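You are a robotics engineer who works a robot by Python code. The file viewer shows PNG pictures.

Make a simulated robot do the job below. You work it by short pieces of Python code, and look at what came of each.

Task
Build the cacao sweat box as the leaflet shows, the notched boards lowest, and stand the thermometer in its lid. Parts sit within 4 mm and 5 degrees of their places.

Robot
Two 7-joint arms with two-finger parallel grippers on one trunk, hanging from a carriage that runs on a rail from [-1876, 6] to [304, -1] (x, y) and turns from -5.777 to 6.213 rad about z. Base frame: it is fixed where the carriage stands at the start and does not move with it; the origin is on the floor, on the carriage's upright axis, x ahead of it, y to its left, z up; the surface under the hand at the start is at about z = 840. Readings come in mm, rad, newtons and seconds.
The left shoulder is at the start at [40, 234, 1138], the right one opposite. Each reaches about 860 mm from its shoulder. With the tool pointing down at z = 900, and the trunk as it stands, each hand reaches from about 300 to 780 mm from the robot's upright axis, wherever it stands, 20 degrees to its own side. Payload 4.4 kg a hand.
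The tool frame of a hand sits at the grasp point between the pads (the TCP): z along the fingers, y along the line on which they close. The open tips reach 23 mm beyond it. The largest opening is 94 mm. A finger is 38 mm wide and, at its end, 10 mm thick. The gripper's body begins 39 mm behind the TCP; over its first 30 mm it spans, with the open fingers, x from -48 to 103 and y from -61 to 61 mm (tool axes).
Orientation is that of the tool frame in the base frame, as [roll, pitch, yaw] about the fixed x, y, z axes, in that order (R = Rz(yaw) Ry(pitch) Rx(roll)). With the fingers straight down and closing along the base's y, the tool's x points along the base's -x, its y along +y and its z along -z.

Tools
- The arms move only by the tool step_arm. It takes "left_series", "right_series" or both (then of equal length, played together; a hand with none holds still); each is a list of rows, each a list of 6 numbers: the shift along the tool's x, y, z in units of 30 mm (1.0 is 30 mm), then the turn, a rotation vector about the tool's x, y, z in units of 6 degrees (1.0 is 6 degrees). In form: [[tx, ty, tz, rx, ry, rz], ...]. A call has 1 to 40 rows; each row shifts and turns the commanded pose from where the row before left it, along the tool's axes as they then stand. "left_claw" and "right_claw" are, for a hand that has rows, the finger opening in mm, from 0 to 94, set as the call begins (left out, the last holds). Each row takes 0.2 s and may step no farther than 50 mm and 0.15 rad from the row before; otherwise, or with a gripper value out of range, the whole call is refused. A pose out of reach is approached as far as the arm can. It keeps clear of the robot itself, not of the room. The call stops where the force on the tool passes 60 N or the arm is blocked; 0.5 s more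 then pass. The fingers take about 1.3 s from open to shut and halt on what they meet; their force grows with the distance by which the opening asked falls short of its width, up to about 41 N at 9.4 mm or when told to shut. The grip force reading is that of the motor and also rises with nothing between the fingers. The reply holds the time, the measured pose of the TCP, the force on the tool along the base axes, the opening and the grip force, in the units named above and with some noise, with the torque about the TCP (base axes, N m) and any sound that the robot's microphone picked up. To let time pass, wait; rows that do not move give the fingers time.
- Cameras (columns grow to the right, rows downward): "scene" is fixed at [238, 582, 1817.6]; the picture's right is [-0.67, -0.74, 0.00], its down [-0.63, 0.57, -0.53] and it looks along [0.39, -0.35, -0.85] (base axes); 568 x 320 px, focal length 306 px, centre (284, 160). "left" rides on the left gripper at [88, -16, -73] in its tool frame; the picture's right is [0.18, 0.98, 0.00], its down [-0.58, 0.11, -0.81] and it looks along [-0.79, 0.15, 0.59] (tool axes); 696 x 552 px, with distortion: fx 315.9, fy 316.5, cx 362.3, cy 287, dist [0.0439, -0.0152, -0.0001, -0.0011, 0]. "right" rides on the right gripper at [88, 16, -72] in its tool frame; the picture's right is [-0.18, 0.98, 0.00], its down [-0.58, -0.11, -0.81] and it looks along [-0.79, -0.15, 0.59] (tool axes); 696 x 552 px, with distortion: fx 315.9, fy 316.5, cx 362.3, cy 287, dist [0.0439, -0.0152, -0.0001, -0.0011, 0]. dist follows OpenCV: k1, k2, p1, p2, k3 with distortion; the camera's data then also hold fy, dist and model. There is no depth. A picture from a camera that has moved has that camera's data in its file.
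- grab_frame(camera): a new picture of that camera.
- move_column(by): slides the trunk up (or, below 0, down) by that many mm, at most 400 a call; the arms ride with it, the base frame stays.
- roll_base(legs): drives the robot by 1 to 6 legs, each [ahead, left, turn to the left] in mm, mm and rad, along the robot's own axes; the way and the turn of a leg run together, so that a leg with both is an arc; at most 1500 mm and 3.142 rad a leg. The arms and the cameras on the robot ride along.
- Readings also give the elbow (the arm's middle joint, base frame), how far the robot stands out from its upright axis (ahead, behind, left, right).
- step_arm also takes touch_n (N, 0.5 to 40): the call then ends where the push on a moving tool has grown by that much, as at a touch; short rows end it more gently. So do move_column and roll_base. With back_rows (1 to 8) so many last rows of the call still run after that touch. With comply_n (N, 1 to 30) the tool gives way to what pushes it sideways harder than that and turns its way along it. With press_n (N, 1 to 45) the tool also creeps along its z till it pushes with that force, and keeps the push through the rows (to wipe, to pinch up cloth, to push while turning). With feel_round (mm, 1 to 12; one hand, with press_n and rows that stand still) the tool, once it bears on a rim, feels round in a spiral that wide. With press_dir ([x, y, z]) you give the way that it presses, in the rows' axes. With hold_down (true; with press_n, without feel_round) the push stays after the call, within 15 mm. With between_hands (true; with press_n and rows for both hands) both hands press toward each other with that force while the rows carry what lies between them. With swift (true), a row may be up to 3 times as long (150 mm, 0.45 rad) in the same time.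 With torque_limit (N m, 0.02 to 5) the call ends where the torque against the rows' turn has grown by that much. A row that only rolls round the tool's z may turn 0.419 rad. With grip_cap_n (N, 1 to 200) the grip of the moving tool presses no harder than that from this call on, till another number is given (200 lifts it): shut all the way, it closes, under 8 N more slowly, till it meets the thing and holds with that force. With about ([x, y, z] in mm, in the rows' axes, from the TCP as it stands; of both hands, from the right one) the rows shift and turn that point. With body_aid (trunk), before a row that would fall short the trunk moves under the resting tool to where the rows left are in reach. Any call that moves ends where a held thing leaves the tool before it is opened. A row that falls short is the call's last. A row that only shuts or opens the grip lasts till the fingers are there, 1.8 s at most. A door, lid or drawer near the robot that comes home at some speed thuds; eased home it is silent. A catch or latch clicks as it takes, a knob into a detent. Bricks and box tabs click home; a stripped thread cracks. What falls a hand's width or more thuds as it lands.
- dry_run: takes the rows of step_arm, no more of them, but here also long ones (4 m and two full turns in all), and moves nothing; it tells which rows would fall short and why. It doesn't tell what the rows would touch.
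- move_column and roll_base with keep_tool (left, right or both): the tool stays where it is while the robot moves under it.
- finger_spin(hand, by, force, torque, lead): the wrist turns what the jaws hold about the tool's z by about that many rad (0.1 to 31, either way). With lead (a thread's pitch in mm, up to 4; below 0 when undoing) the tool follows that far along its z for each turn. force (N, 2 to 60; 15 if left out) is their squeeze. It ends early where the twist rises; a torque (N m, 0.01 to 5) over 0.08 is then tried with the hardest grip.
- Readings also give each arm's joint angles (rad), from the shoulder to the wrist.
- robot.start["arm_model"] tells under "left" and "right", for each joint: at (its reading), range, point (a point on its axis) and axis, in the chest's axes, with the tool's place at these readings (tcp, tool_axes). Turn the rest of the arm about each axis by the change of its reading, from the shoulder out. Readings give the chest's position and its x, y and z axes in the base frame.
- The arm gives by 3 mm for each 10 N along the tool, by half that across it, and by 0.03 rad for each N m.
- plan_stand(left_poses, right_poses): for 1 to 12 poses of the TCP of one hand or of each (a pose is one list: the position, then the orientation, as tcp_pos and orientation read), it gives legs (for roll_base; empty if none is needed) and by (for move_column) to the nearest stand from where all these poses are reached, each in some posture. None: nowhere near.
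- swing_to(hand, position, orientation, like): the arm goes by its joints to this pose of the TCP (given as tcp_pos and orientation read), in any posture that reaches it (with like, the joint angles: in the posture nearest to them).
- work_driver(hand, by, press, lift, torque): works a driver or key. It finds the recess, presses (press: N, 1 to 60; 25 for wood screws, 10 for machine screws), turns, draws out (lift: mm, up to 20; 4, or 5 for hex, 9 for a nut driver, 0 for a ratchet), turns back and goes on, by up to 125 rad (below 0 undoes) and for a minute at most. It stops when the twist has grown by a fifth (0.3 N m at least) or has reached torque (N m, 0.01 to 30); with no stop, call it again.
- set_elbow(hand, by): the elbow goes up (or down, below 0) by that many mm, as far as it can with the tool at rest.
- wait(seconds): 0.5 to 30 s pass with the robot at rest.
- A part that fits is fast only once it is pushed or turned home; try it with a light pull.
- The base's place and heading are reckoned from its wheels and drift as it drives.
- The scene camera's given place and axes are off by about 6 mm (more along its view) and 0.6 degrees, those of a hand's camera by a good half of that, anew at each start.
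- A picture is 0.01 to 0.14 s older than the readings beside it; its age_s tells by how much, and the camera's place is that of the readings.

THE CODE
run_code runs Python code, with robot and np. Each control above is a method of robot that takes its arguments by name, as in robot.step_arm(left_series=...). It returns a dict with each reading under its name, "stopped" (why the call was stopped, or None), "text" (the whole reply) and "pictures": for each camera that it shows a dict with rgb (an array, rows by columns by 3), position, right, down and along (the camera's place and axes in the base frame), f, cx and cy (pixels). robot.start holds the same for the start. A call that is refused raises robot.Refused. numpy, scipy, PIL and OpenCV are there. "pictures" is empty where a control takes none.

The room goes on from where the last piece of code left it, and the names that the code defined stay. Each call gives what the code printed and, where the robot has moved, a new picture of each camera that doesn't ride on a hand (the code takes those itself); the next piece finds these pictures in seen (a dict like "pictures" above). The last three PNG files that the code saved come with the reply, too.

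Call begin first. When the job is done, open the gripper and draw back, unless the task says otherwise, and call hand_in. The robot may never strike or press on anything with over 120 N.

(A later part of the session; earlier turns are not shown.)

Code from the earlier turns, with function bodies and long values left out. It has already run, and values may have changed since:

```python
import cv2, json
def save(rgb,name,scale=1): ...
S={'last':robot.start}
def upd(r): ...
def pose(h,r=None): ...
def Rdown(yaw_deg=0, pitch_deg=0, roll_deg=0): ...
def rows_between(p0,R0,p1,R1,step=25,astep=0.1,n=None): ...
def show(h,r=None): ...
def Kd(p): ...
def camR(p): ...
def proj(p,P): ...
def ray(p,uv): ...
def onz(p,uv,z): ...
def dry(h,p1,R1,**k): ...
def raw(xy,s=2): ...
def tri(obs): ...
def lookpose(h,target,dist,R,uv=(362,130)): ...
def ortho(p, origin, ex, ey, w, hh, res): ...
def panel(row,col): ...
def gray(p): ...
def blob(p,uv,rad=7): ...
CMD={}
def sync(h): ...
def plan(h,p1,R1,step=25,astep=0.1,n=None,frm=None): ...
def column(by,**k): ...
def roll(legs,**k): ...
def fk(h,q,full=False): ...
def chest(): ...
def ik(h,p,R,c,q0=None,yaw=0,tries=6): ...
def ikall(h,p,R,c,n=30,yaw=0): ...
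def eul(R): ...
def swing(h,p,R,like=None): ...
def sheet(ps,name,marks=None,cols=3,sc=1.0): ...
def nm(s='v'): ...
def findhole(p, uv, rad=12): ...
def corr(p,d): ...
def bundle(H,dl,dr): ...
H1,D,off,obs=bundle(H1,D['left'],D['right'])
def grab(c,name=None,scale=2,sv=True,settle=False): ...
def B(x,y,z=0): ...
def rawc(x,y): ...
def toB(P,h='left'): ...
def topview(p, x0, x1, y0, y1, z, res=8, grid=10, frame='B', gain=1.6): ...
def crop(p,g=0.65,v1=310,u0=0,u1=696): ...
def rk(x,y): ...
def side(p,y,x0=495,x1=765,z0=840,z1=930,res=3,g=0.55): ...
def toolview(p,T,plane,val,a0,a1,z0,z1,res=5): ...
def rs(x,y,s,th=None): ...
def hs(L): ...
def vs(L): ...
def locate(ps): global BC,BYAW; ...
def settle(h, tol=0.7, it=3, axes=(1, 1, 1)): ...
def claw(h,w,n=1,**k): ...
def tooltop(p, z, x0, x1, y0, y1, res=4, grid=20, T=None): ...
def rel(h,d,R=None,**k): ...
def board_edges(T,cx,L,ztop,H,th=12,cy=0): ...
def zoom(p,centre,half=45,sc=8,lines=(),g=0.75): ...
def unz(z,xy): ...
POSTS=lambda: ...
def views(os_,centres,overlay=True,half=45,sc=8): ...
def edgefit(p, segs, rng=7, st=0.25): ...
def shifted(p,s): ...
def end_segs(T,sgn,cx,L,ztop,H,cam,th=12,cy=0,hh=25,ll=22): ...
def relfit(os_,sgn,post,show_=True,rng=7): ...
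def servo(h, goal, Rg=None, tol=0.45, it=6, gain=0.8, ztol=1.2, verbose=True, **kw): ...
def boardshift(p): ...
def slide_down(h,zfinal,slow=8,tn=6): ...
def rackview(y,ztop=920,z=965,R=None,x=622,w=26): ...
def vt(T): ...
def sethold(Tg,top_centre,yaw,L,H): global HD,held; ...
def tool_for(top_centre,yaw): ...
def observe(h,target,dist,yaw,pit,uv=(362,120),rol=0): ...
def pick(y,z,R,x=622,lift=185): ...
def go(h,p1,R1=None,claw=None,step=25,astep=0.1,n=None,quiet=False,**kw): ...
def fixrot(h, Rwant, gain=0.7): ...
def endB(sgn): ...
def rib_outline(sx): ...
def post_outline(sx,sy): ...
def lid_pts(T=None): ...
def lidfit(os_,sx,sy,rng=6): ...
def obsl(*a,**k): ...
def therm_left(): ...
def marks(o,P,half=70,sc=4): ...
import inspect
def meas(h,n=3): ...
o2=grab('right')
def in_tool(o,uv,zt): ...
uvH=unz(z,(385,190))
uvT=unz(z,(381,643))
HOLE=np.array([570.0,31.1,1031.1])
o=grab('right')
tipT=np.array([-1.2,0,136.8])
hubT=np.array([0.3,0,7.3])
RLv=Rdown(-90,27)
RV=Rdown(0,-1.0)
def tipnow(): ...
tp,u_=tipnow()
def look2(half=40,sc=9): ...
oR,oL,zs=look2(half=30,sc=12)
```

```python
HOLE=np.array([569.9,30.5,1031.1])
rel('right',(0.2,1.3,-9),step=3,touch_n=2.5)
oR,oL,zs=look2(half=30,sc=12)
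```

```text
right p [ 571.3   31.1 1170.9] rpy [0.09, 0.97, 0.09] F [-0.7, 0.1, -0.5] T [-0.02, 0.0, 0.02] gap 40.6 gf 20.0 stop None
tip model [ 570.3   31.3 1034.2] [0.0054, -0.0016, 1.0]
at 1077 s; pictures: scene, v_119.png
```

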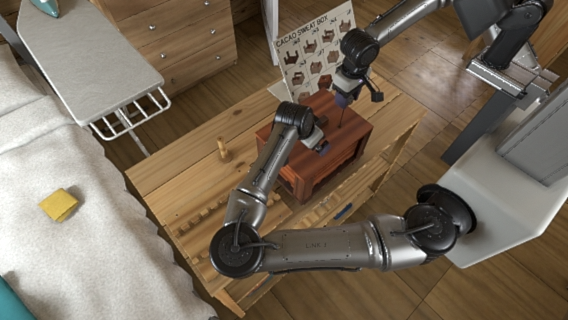

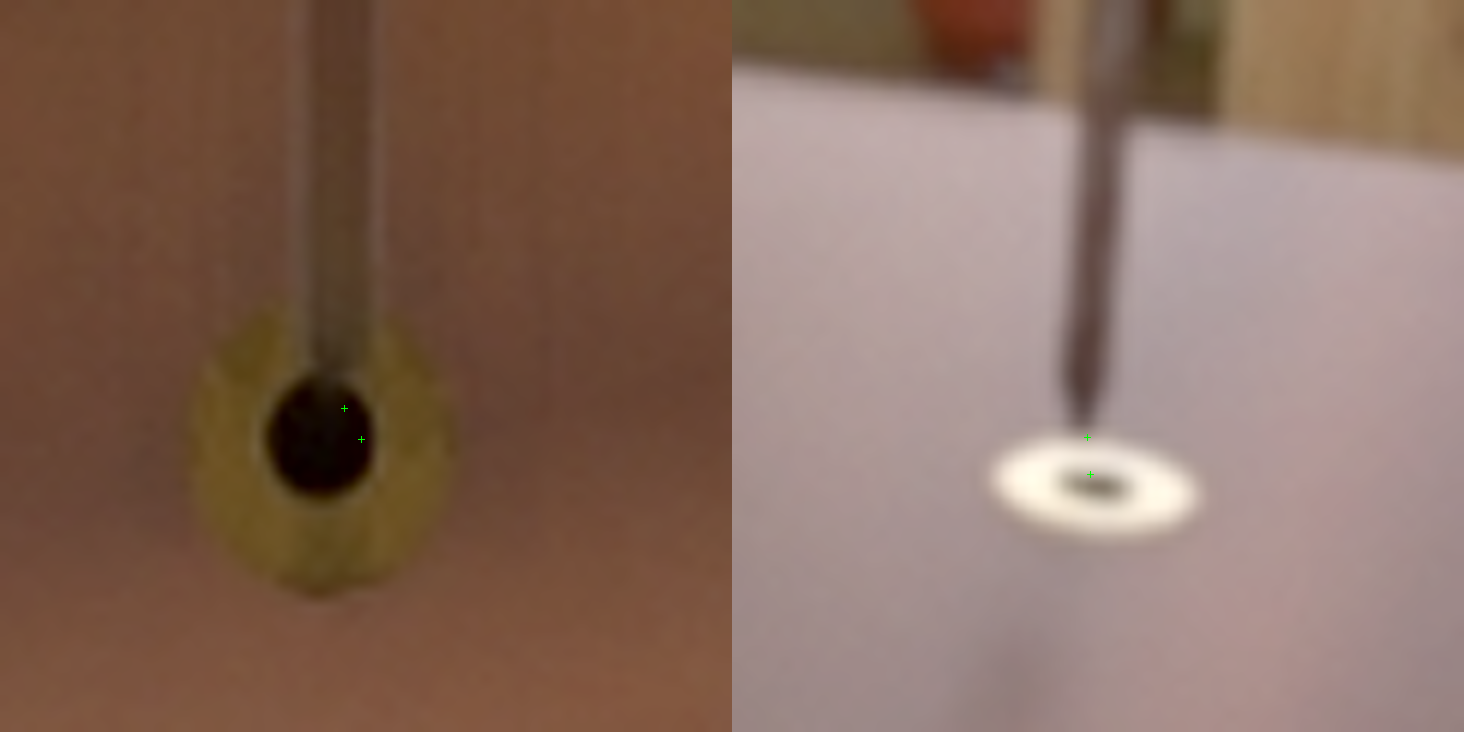

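```python
rel('right',(-0.9,0.8,-2),step=3,touch_n=2.5)
r=rel('right',(0,0,-12),step=2,touch_n=2.5)
oR,oL,zs=look2(half=30,sc=12); show('right')
```

```text
right p [ 569.    31.5 1169.3] rpy [0.03, 0.97, 0.09] F [-0.2, -0.5, -0.7] T [-0.06, 0.0, 0.03] gap 40.6 gf 20.4 stop None
right p [ 570.3   29.1 1158.5] rpy [0.09, 0.97, 0.09] F [0.0, 0.5, -0.5] T [0.01, 0.0, 0.02] gap 40.6 gf 19.9 stop None
tip model [ 569.2   29.2 1021.4] [0.0054, -0.0016, 1.0]
right p [ 570.3   29.  1158.2] rpy [0.09, 0.97, 0.09] F [-0.5, 0.0, 0.1] T [-0.01, -0.01, 0.02] gap 40.6 gf 20.5 stop None
at 1079 s; pictures: scene, v_120.png
```

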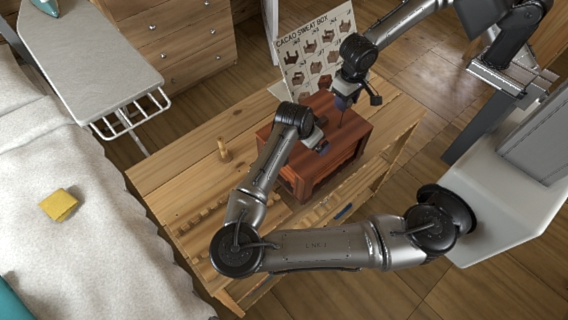

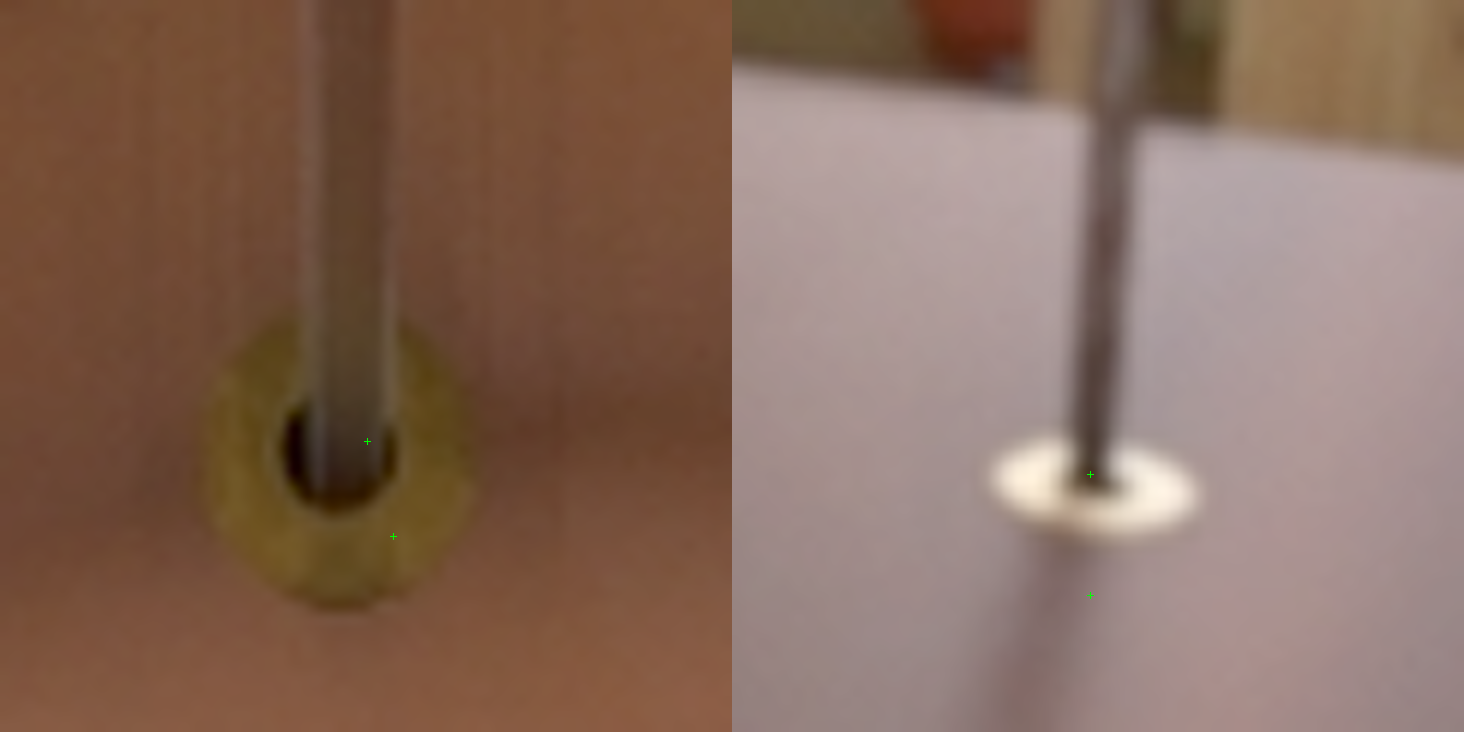

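```python
r=rel('right',(0,2.0,-6),step=2,touch_n=2.5)
if not r['stopped']: r=rel('right',(0,0,-24),step=4,touch_n=2.5)
def look3(half=45,sc=8):
    upd(robot.wait(seconds=0.6))
    t,R=pose('right'); a=t+R@hubT; b=t+R@tipT
    s=(a[2]-HOLE[2])/(a[2]-b[2]); P=a+(b-a)*s
    print('stem model at lid',P,'tcp',t,'F',S['last']['right_wrist_force'])
    oR=grab('right'); oL=grab('left'); ims=[];zs=[]
    for o in (oR,oL):
        im,z=zoom(o,HOLE+[0,0,8]-off,half,sc,[],0.7)
        for Q in (P,P+(a-P)*0.3):
            x,y=(np.array(z[:2])-proj(o,Q-off*(o['hand']=='left'))[0]+0.5)*sc-0.5
            cv2.drawMarker(im,(int(round(x)),int(round(y))),(0,255,0),cv2.MARKER_CROSS,7,1)
        ims.append(im); zs.append(z)
    save(hs(ims),nm(),1)
    return oR,oL,zs
oR,oL,zs=look3()
```

```text
right p [ 570.9   33.1 1152.2] rpy [-0.49, 1.15, 0.15] F [-0.5, -2.2, 1.3] T [-0.29, 0.03, 0.0] gap 40.6 gf 20.0 stop None
right p [ 571.4   33.6 1127.9] rpy [-0.21, 1.03, 0.09] F [-1.4, -1.6, -1.0] T [-0.13, 0.05, 0.02] gap 40.6 gf 19.6 stop None
stem model at lid [ 570.3   33.3 1031.1] tcp [ 571.3   33.6 1128. ] F [-0.7, -1.0, -0.7]
at 1083 s; pictures: scene, v_121.png
```

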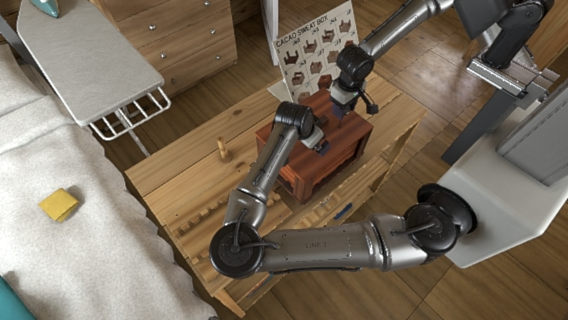

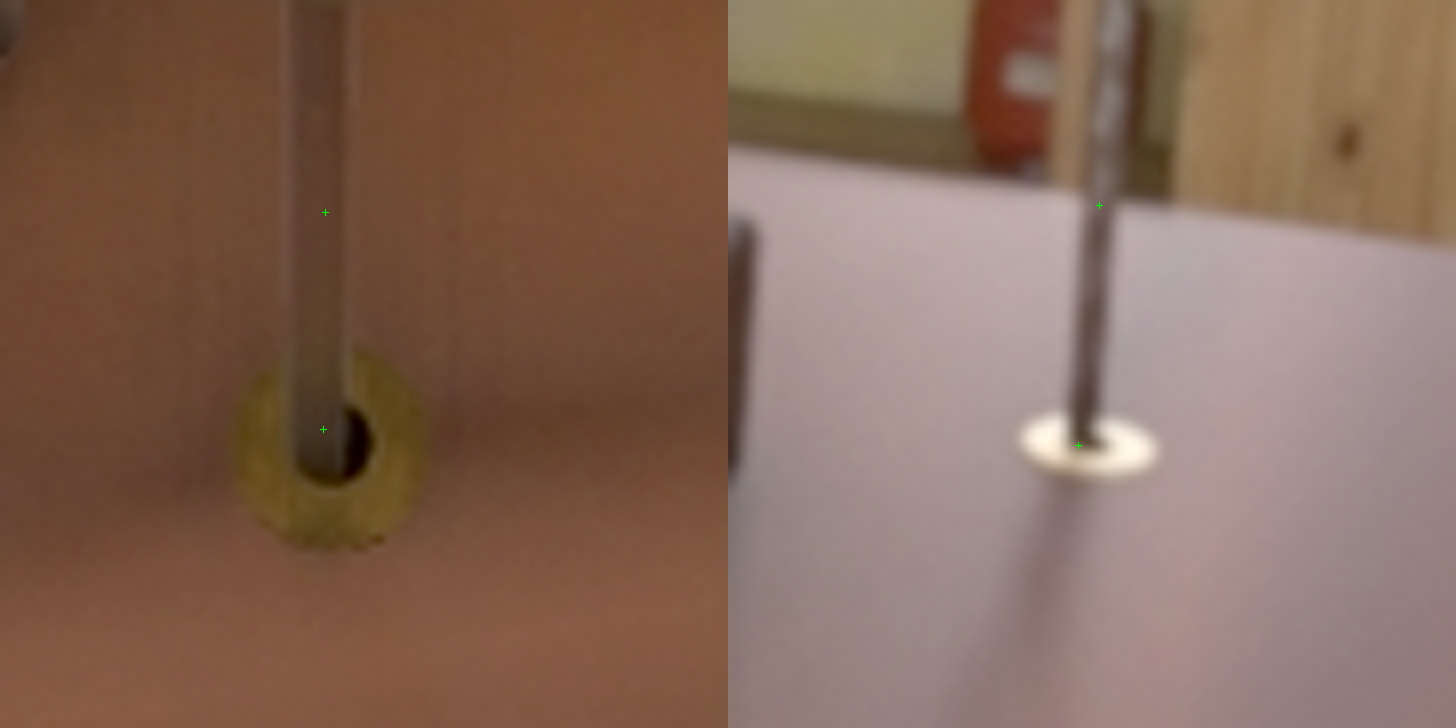

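```python
r=rel('right',(-0.6,-1.5,-6),step=2,touch_n=2.5)
if not r['stopped']: r=rel('right',(0,0,-39),step=4,touch_n=2.5)
oR,oL,zs=look3(half=60,sc=6)
```

```text
right p [ 570.1   31.6 1122.4] rpy [0.03, 1.03, 0.15] F [-0.5, -0.4, -0.8] T [0.01, 0.01, 0.0] gap 40.6 gf 19.6 stop None
right p [ 569.9   31.9 1082.4] rpy [-0.03, 1.03, 0.15] F [0.2, -0.5, 0.0] T [0.0, -0.03, -0.03] gap 40.6 gf 19.8 stop None
stem model at lid [ 569.2   32.  1031.1] tcp [ 569.9   32.  1082.7] F [0.8, -0.1, 0.1]
at 1087 s; pictures: scene, v_122.png
```

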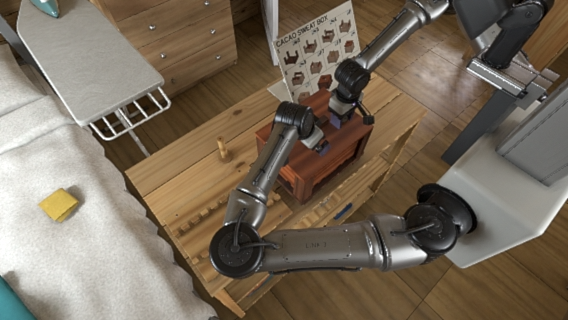

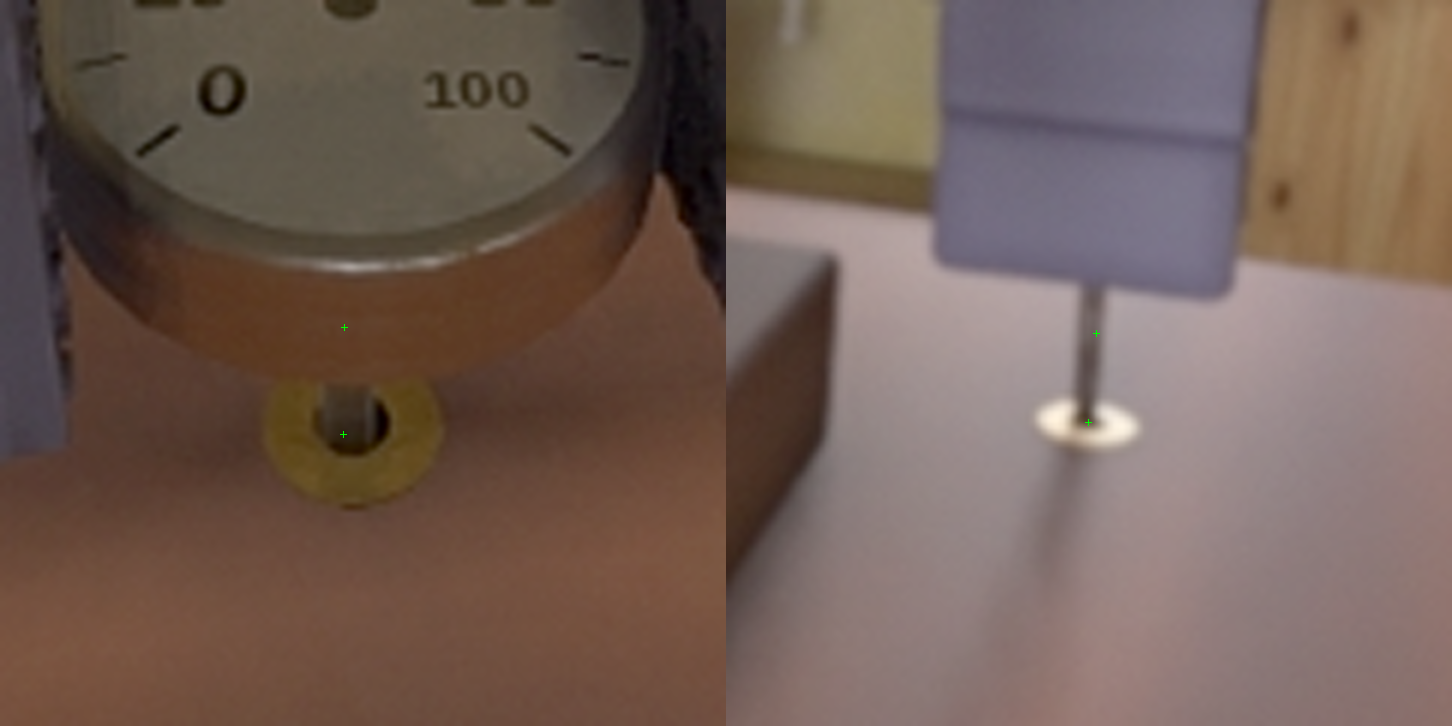

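```python
r=rel('right',(0,0,-18),step=3,touch_n=2.5)
if not r['stopped']: r=rel('right',(0,0,-9),step=0.7,touch_n=2.5)
upd(robot.wait(seconds=0.8)); show('right'); print(CMD['right'][0])
oR,oL,zs=look3(half=60,sc=6)
```

```text
** touch
right p [ 572.5   32.6 1080.3] rpy [0.03, 1.15, 0.15] F [-1.8, -0.6, 0.4] T [0.01, 0.08, 0.03] gap 40.6 gf 20.1 stop touch
right p [ 572.3   32.6 1080.2] rpy [0.15, 1.03, 0.09] F [-0.4, 0.7, 0.5] T [0.02, 0.02, -0.02] gap 40.6 gf 20.1 stop None
[ 567.9   31.6 1080.3]
stem model at lid [ 571.6   32.7 1031.1] tcp [ 572.3   32.6 1080.2] F [0.3, 0.9, -0.4]
at 1089 s; pictures: scene, v_123.png
```

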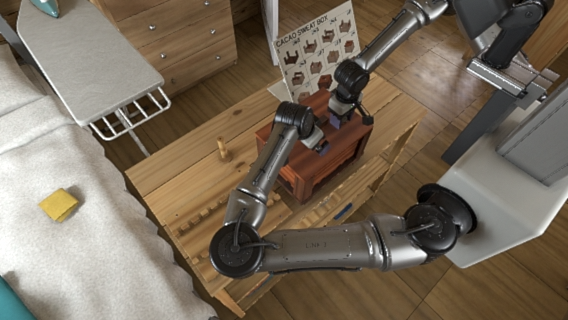

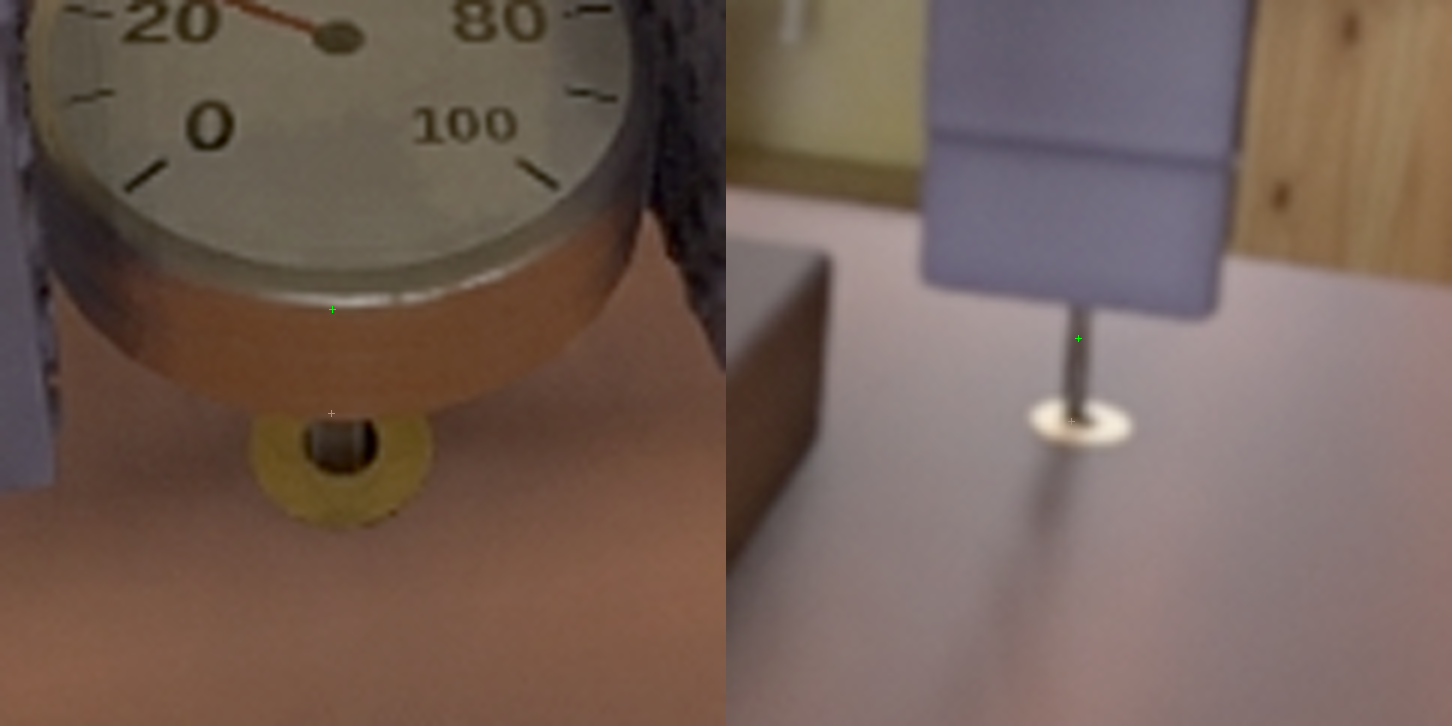

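```python
r=rel('right',(-1.6,-0.4,-5),step=1.5,touch_n=3)
print(CMD['right'][0])
if not r['stopped']: r=rel('right',(0,0,-10),step=1.5,touch_n=3)
oR,oL,zs=look3(half=60,sc=6)
```

```text
right p [ 570.9   30.8 1075.8] rpy [0.15, 1.03, 0.09] F [-0.8, -0.5, 0.5] T [0.01, 0.0, 0.0] gap 40.6 gf 19.9 stop None
[ 566.3   31.2 1075.3]
right p [ 569.2   30.7 1066.6] rpy [0.15, 1.03, 0.09] F [-0.1, -0.3, -0.7] T [-0.04, 0.0, 0.01] gap 40.6 gf 20.1 stop None
stem model at lid [ 568.6   30.8 1031.1] tcp [ 569.2   30.7 1066.7] F [-0.1, 0.1, -0.2]
at 1093 s; pictures: scene, v_124.png
```

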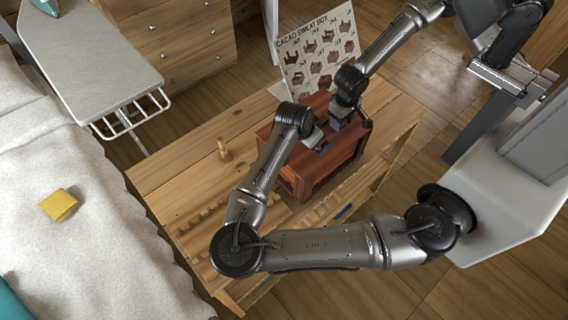

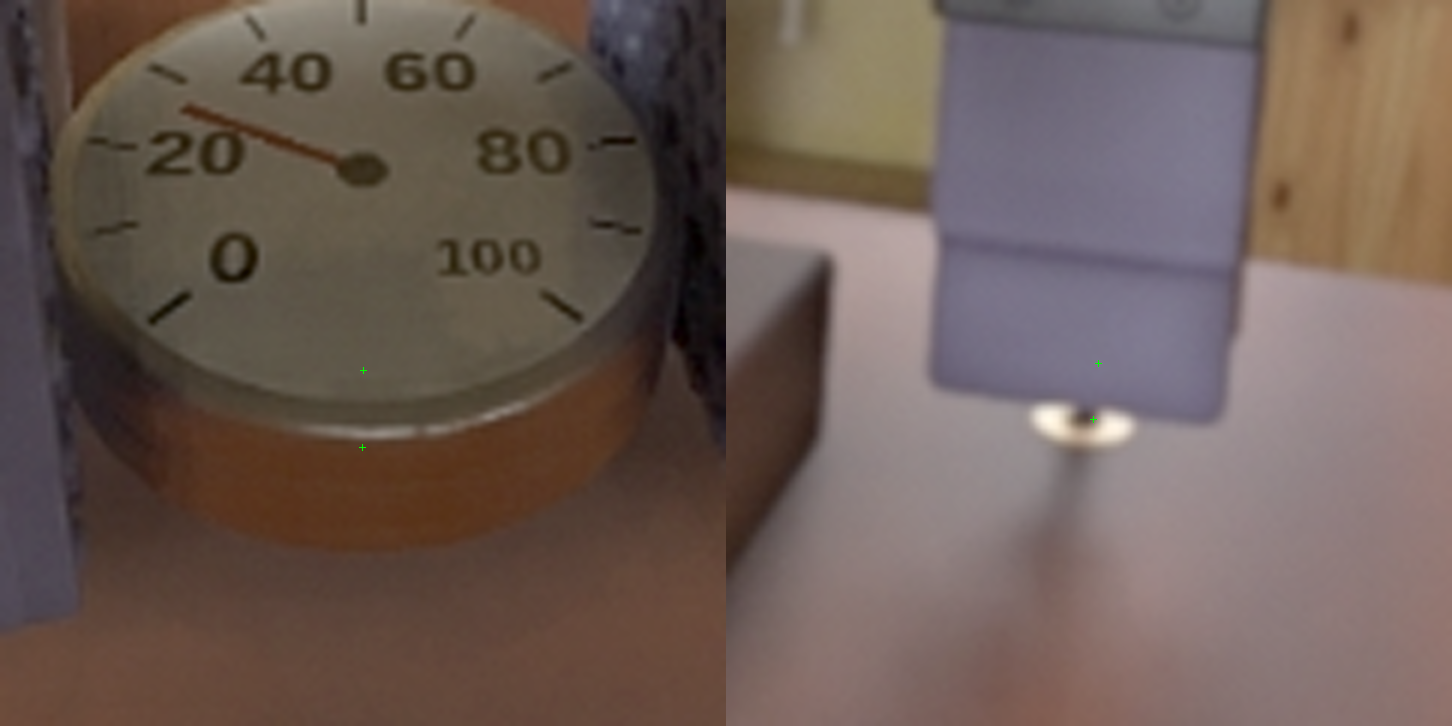

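```python
r=rel('right',(0.4,0,-10),step=0.7,touch_n=3)
upd(robot.wait(seconds=0.8)); show('right'); print(CMD['right'][0])
oR,oL,zs=look3(half=60,sc=6)
```

```text
** touch
right p [ 569.5   31.9 1059.9] rpy [0.15, 1.03, 0.09] F [-0.3, 0.3, 1.2] T [-0.01, -0.03, -0.01] gap 40.6 gf 19.8 stop touch
right p [ 569.6   31.9 1059.9] rpy [0.15, 1.03, 0.09] F [-1.2, 0.1, 0.8] T [0.01, 0.03, -0.03] gap 40.6 gf 19.2 stop None
[ 566.5   31.2 1059.8]
stem model at lid [ 569.    32.  1031.1] tcp [ 569.6   31.9 1059.9] F [0.1, -0.8, 0.8]
at 1097 s; pictures: scene, v_125.png
```

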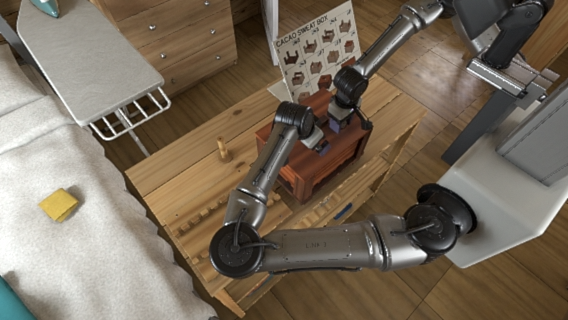

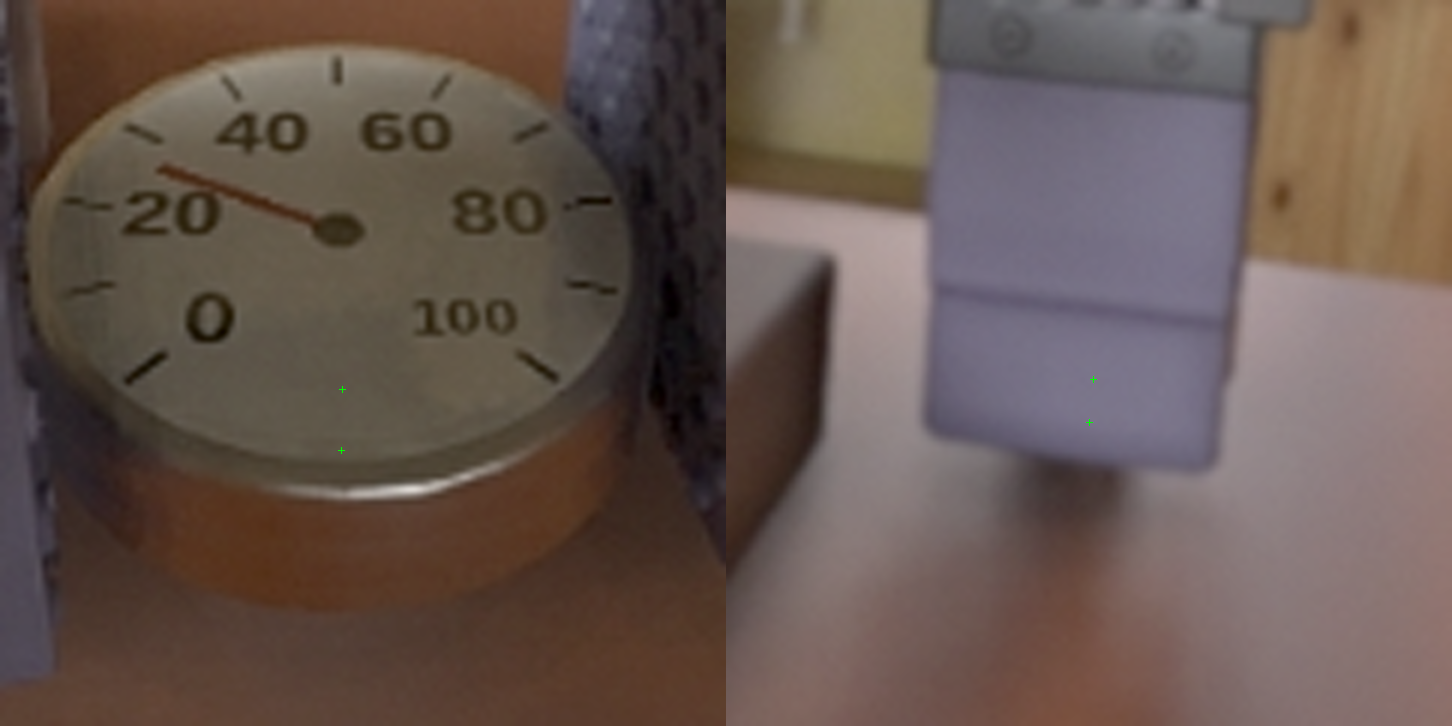

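```python
claw('right',60,n=6)
oa=grab('right')
r=rel('right',(0,0,45),step=8,touch_n=3)
oR,oL,zs=look3(half=60,sc=6)
```

```text
right p [ 569.6   31.9 1059.9] rpy [0.15, 1.03, 0.09] F [-0.5, 1.0, -0.5] T [-0.02, -0.01, 0.01] gap 60.3 gf 0.0 stop None
right p [ 570.5   31.9 1104.3] rpy [0.15, 1.03, 0.09] F [0.1, 0.4, -0.7] T [0.0, -0.01, 0.01] gap 60.3 gf 0.1 stop None
stem model at lid [ 569.4   32.  1031.1] tcp [ 570.3   31.8 1103.9] F [0.2, -0.5, 0.1]
at 1102 s; pictures: scene, v_126.png
```

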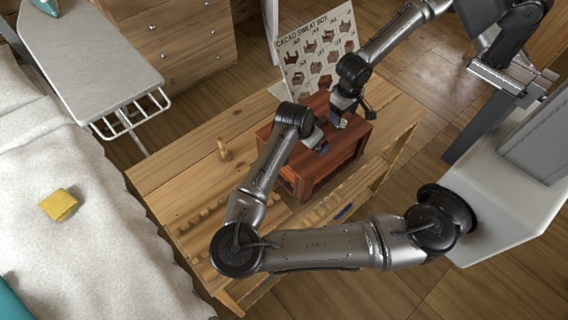

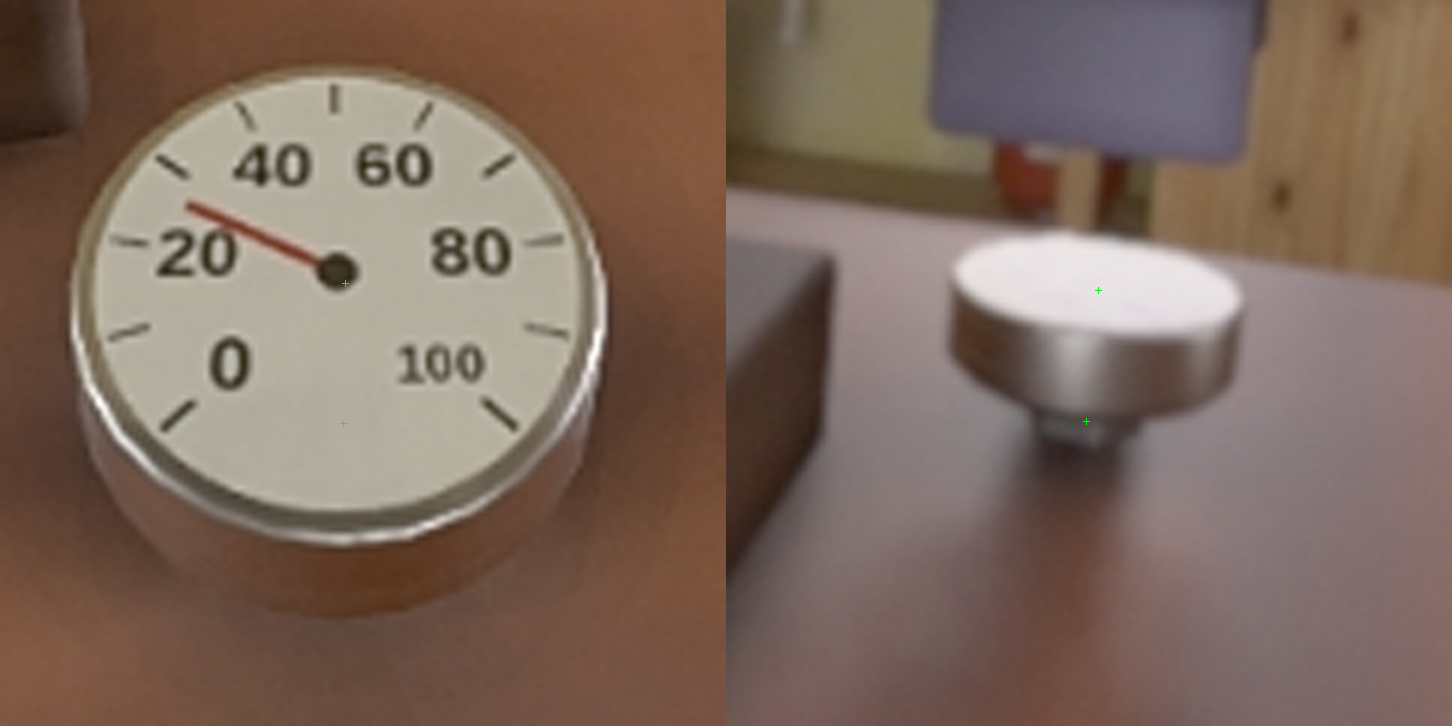

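```python
rel('right',(0,0,110),claw=94)
go('left',(560,200,1200),RLv); go('left',(560,330,1230),RLv)
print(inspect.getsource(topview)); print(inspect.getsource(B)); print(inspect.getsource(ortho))
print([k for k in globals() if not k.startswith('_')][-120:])
ol=observe('left',B(0,60,110),330,-90,20,uv=(362,150))
orr=observe('right',B(-40,-20,130),320,0,10,uv=(362,150))
for o in (ol,orr):
    if o is not None: save(o['rgb'][::-1,::-1],nm(),2)
```

```text
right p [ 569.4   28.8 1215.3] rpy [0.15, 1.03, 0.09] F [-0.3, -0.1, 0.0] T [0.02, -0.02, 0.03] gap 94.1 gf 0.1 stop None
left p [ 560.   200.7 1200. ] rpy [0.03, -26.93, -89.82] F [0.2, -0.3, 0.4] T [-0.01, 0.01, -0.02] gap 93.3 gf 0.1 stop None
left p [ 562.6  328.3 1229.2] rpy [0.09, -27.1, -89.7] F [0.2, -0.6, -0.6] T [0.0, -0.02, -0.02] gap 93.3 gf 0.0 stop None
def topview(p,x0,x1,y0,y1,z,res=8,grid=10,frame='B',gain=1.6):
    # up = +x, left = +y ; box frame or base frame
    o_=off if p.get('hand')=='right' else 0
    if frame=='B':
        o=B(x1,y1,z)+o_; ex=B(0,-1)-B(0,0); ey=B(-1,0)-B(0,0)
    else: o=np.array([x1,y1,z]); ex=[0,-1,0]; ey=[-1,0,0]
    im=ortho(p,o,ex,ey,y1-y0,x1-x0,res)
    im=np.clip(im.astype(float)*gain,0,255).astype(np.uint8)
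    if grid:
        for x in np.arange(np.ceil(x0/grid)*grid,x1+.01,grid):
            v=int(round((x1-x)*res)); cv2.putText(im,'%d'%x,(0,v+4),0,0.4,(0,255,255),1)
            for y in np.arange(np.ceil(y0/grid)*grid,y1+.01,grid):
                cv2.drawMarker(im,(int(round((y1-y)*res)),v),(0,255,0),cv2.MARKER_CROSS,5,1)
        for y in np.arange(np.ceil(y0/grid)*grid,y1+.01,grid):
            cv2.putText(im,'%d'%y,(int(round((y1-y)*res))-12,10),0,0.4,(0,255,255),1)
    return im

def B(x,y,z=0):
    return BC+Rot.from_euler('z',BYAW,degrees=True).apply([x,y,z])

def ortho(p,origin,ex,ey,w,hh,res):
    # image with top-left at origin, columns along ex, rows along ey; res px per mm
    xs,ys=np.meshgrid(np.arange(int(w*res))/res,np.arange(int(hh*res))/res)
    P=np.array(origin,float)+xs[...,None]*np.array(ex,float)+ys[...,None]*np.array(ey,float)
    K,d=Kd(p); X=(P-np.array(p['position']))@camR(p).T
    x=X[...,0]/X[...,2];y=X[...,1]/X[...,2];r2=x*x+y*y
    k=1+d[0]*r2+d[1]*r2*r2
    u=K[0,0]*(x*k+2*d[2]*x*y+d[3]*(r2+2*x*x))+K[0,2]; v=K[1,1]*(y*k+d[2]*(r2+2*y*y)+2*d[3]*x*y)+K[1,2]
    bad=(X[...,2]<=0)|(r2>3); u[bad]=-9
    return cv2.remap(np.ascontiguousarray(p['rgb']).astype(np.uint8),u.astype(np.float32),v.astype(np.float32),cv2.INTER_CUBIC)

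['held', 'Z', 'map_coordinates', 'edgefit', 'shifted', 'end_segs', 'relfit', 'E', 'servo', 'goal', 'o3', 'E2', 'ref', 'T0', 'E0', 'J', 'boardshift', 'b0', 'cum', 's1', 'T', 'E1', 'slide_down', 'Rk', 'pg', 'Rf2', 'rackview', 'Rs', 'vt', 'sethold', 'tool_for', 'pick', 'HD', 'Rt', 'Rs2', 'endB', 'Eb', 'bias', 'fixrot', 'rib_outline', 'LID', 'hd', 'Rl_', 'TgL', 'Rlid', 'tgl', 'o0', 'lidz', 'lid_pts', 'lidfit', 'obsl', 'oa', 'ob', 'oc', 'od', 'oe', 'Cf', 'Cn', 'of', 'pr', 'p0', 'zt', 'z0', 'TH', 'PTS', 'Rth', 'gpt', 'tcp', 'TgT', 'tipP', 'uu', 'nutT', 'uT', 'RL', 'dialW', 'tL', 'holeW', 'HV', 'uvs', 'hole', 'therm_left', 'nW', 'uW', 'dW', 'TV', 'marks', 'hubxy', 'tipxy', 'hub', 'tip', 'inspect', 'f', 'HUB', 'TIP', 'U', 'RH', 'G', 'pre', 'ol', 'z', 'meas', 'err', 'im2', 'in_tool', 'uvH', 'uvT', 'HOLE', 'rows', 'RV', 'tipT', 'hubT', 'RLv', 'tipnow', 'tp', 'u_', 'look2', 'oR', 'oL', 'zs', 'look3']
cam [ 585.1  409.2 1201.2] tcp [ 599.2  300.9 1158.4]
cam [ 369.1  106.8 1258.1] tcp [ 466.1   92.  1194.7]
at 1112 s; pictures: scene, v_127.png, v_128.png
```

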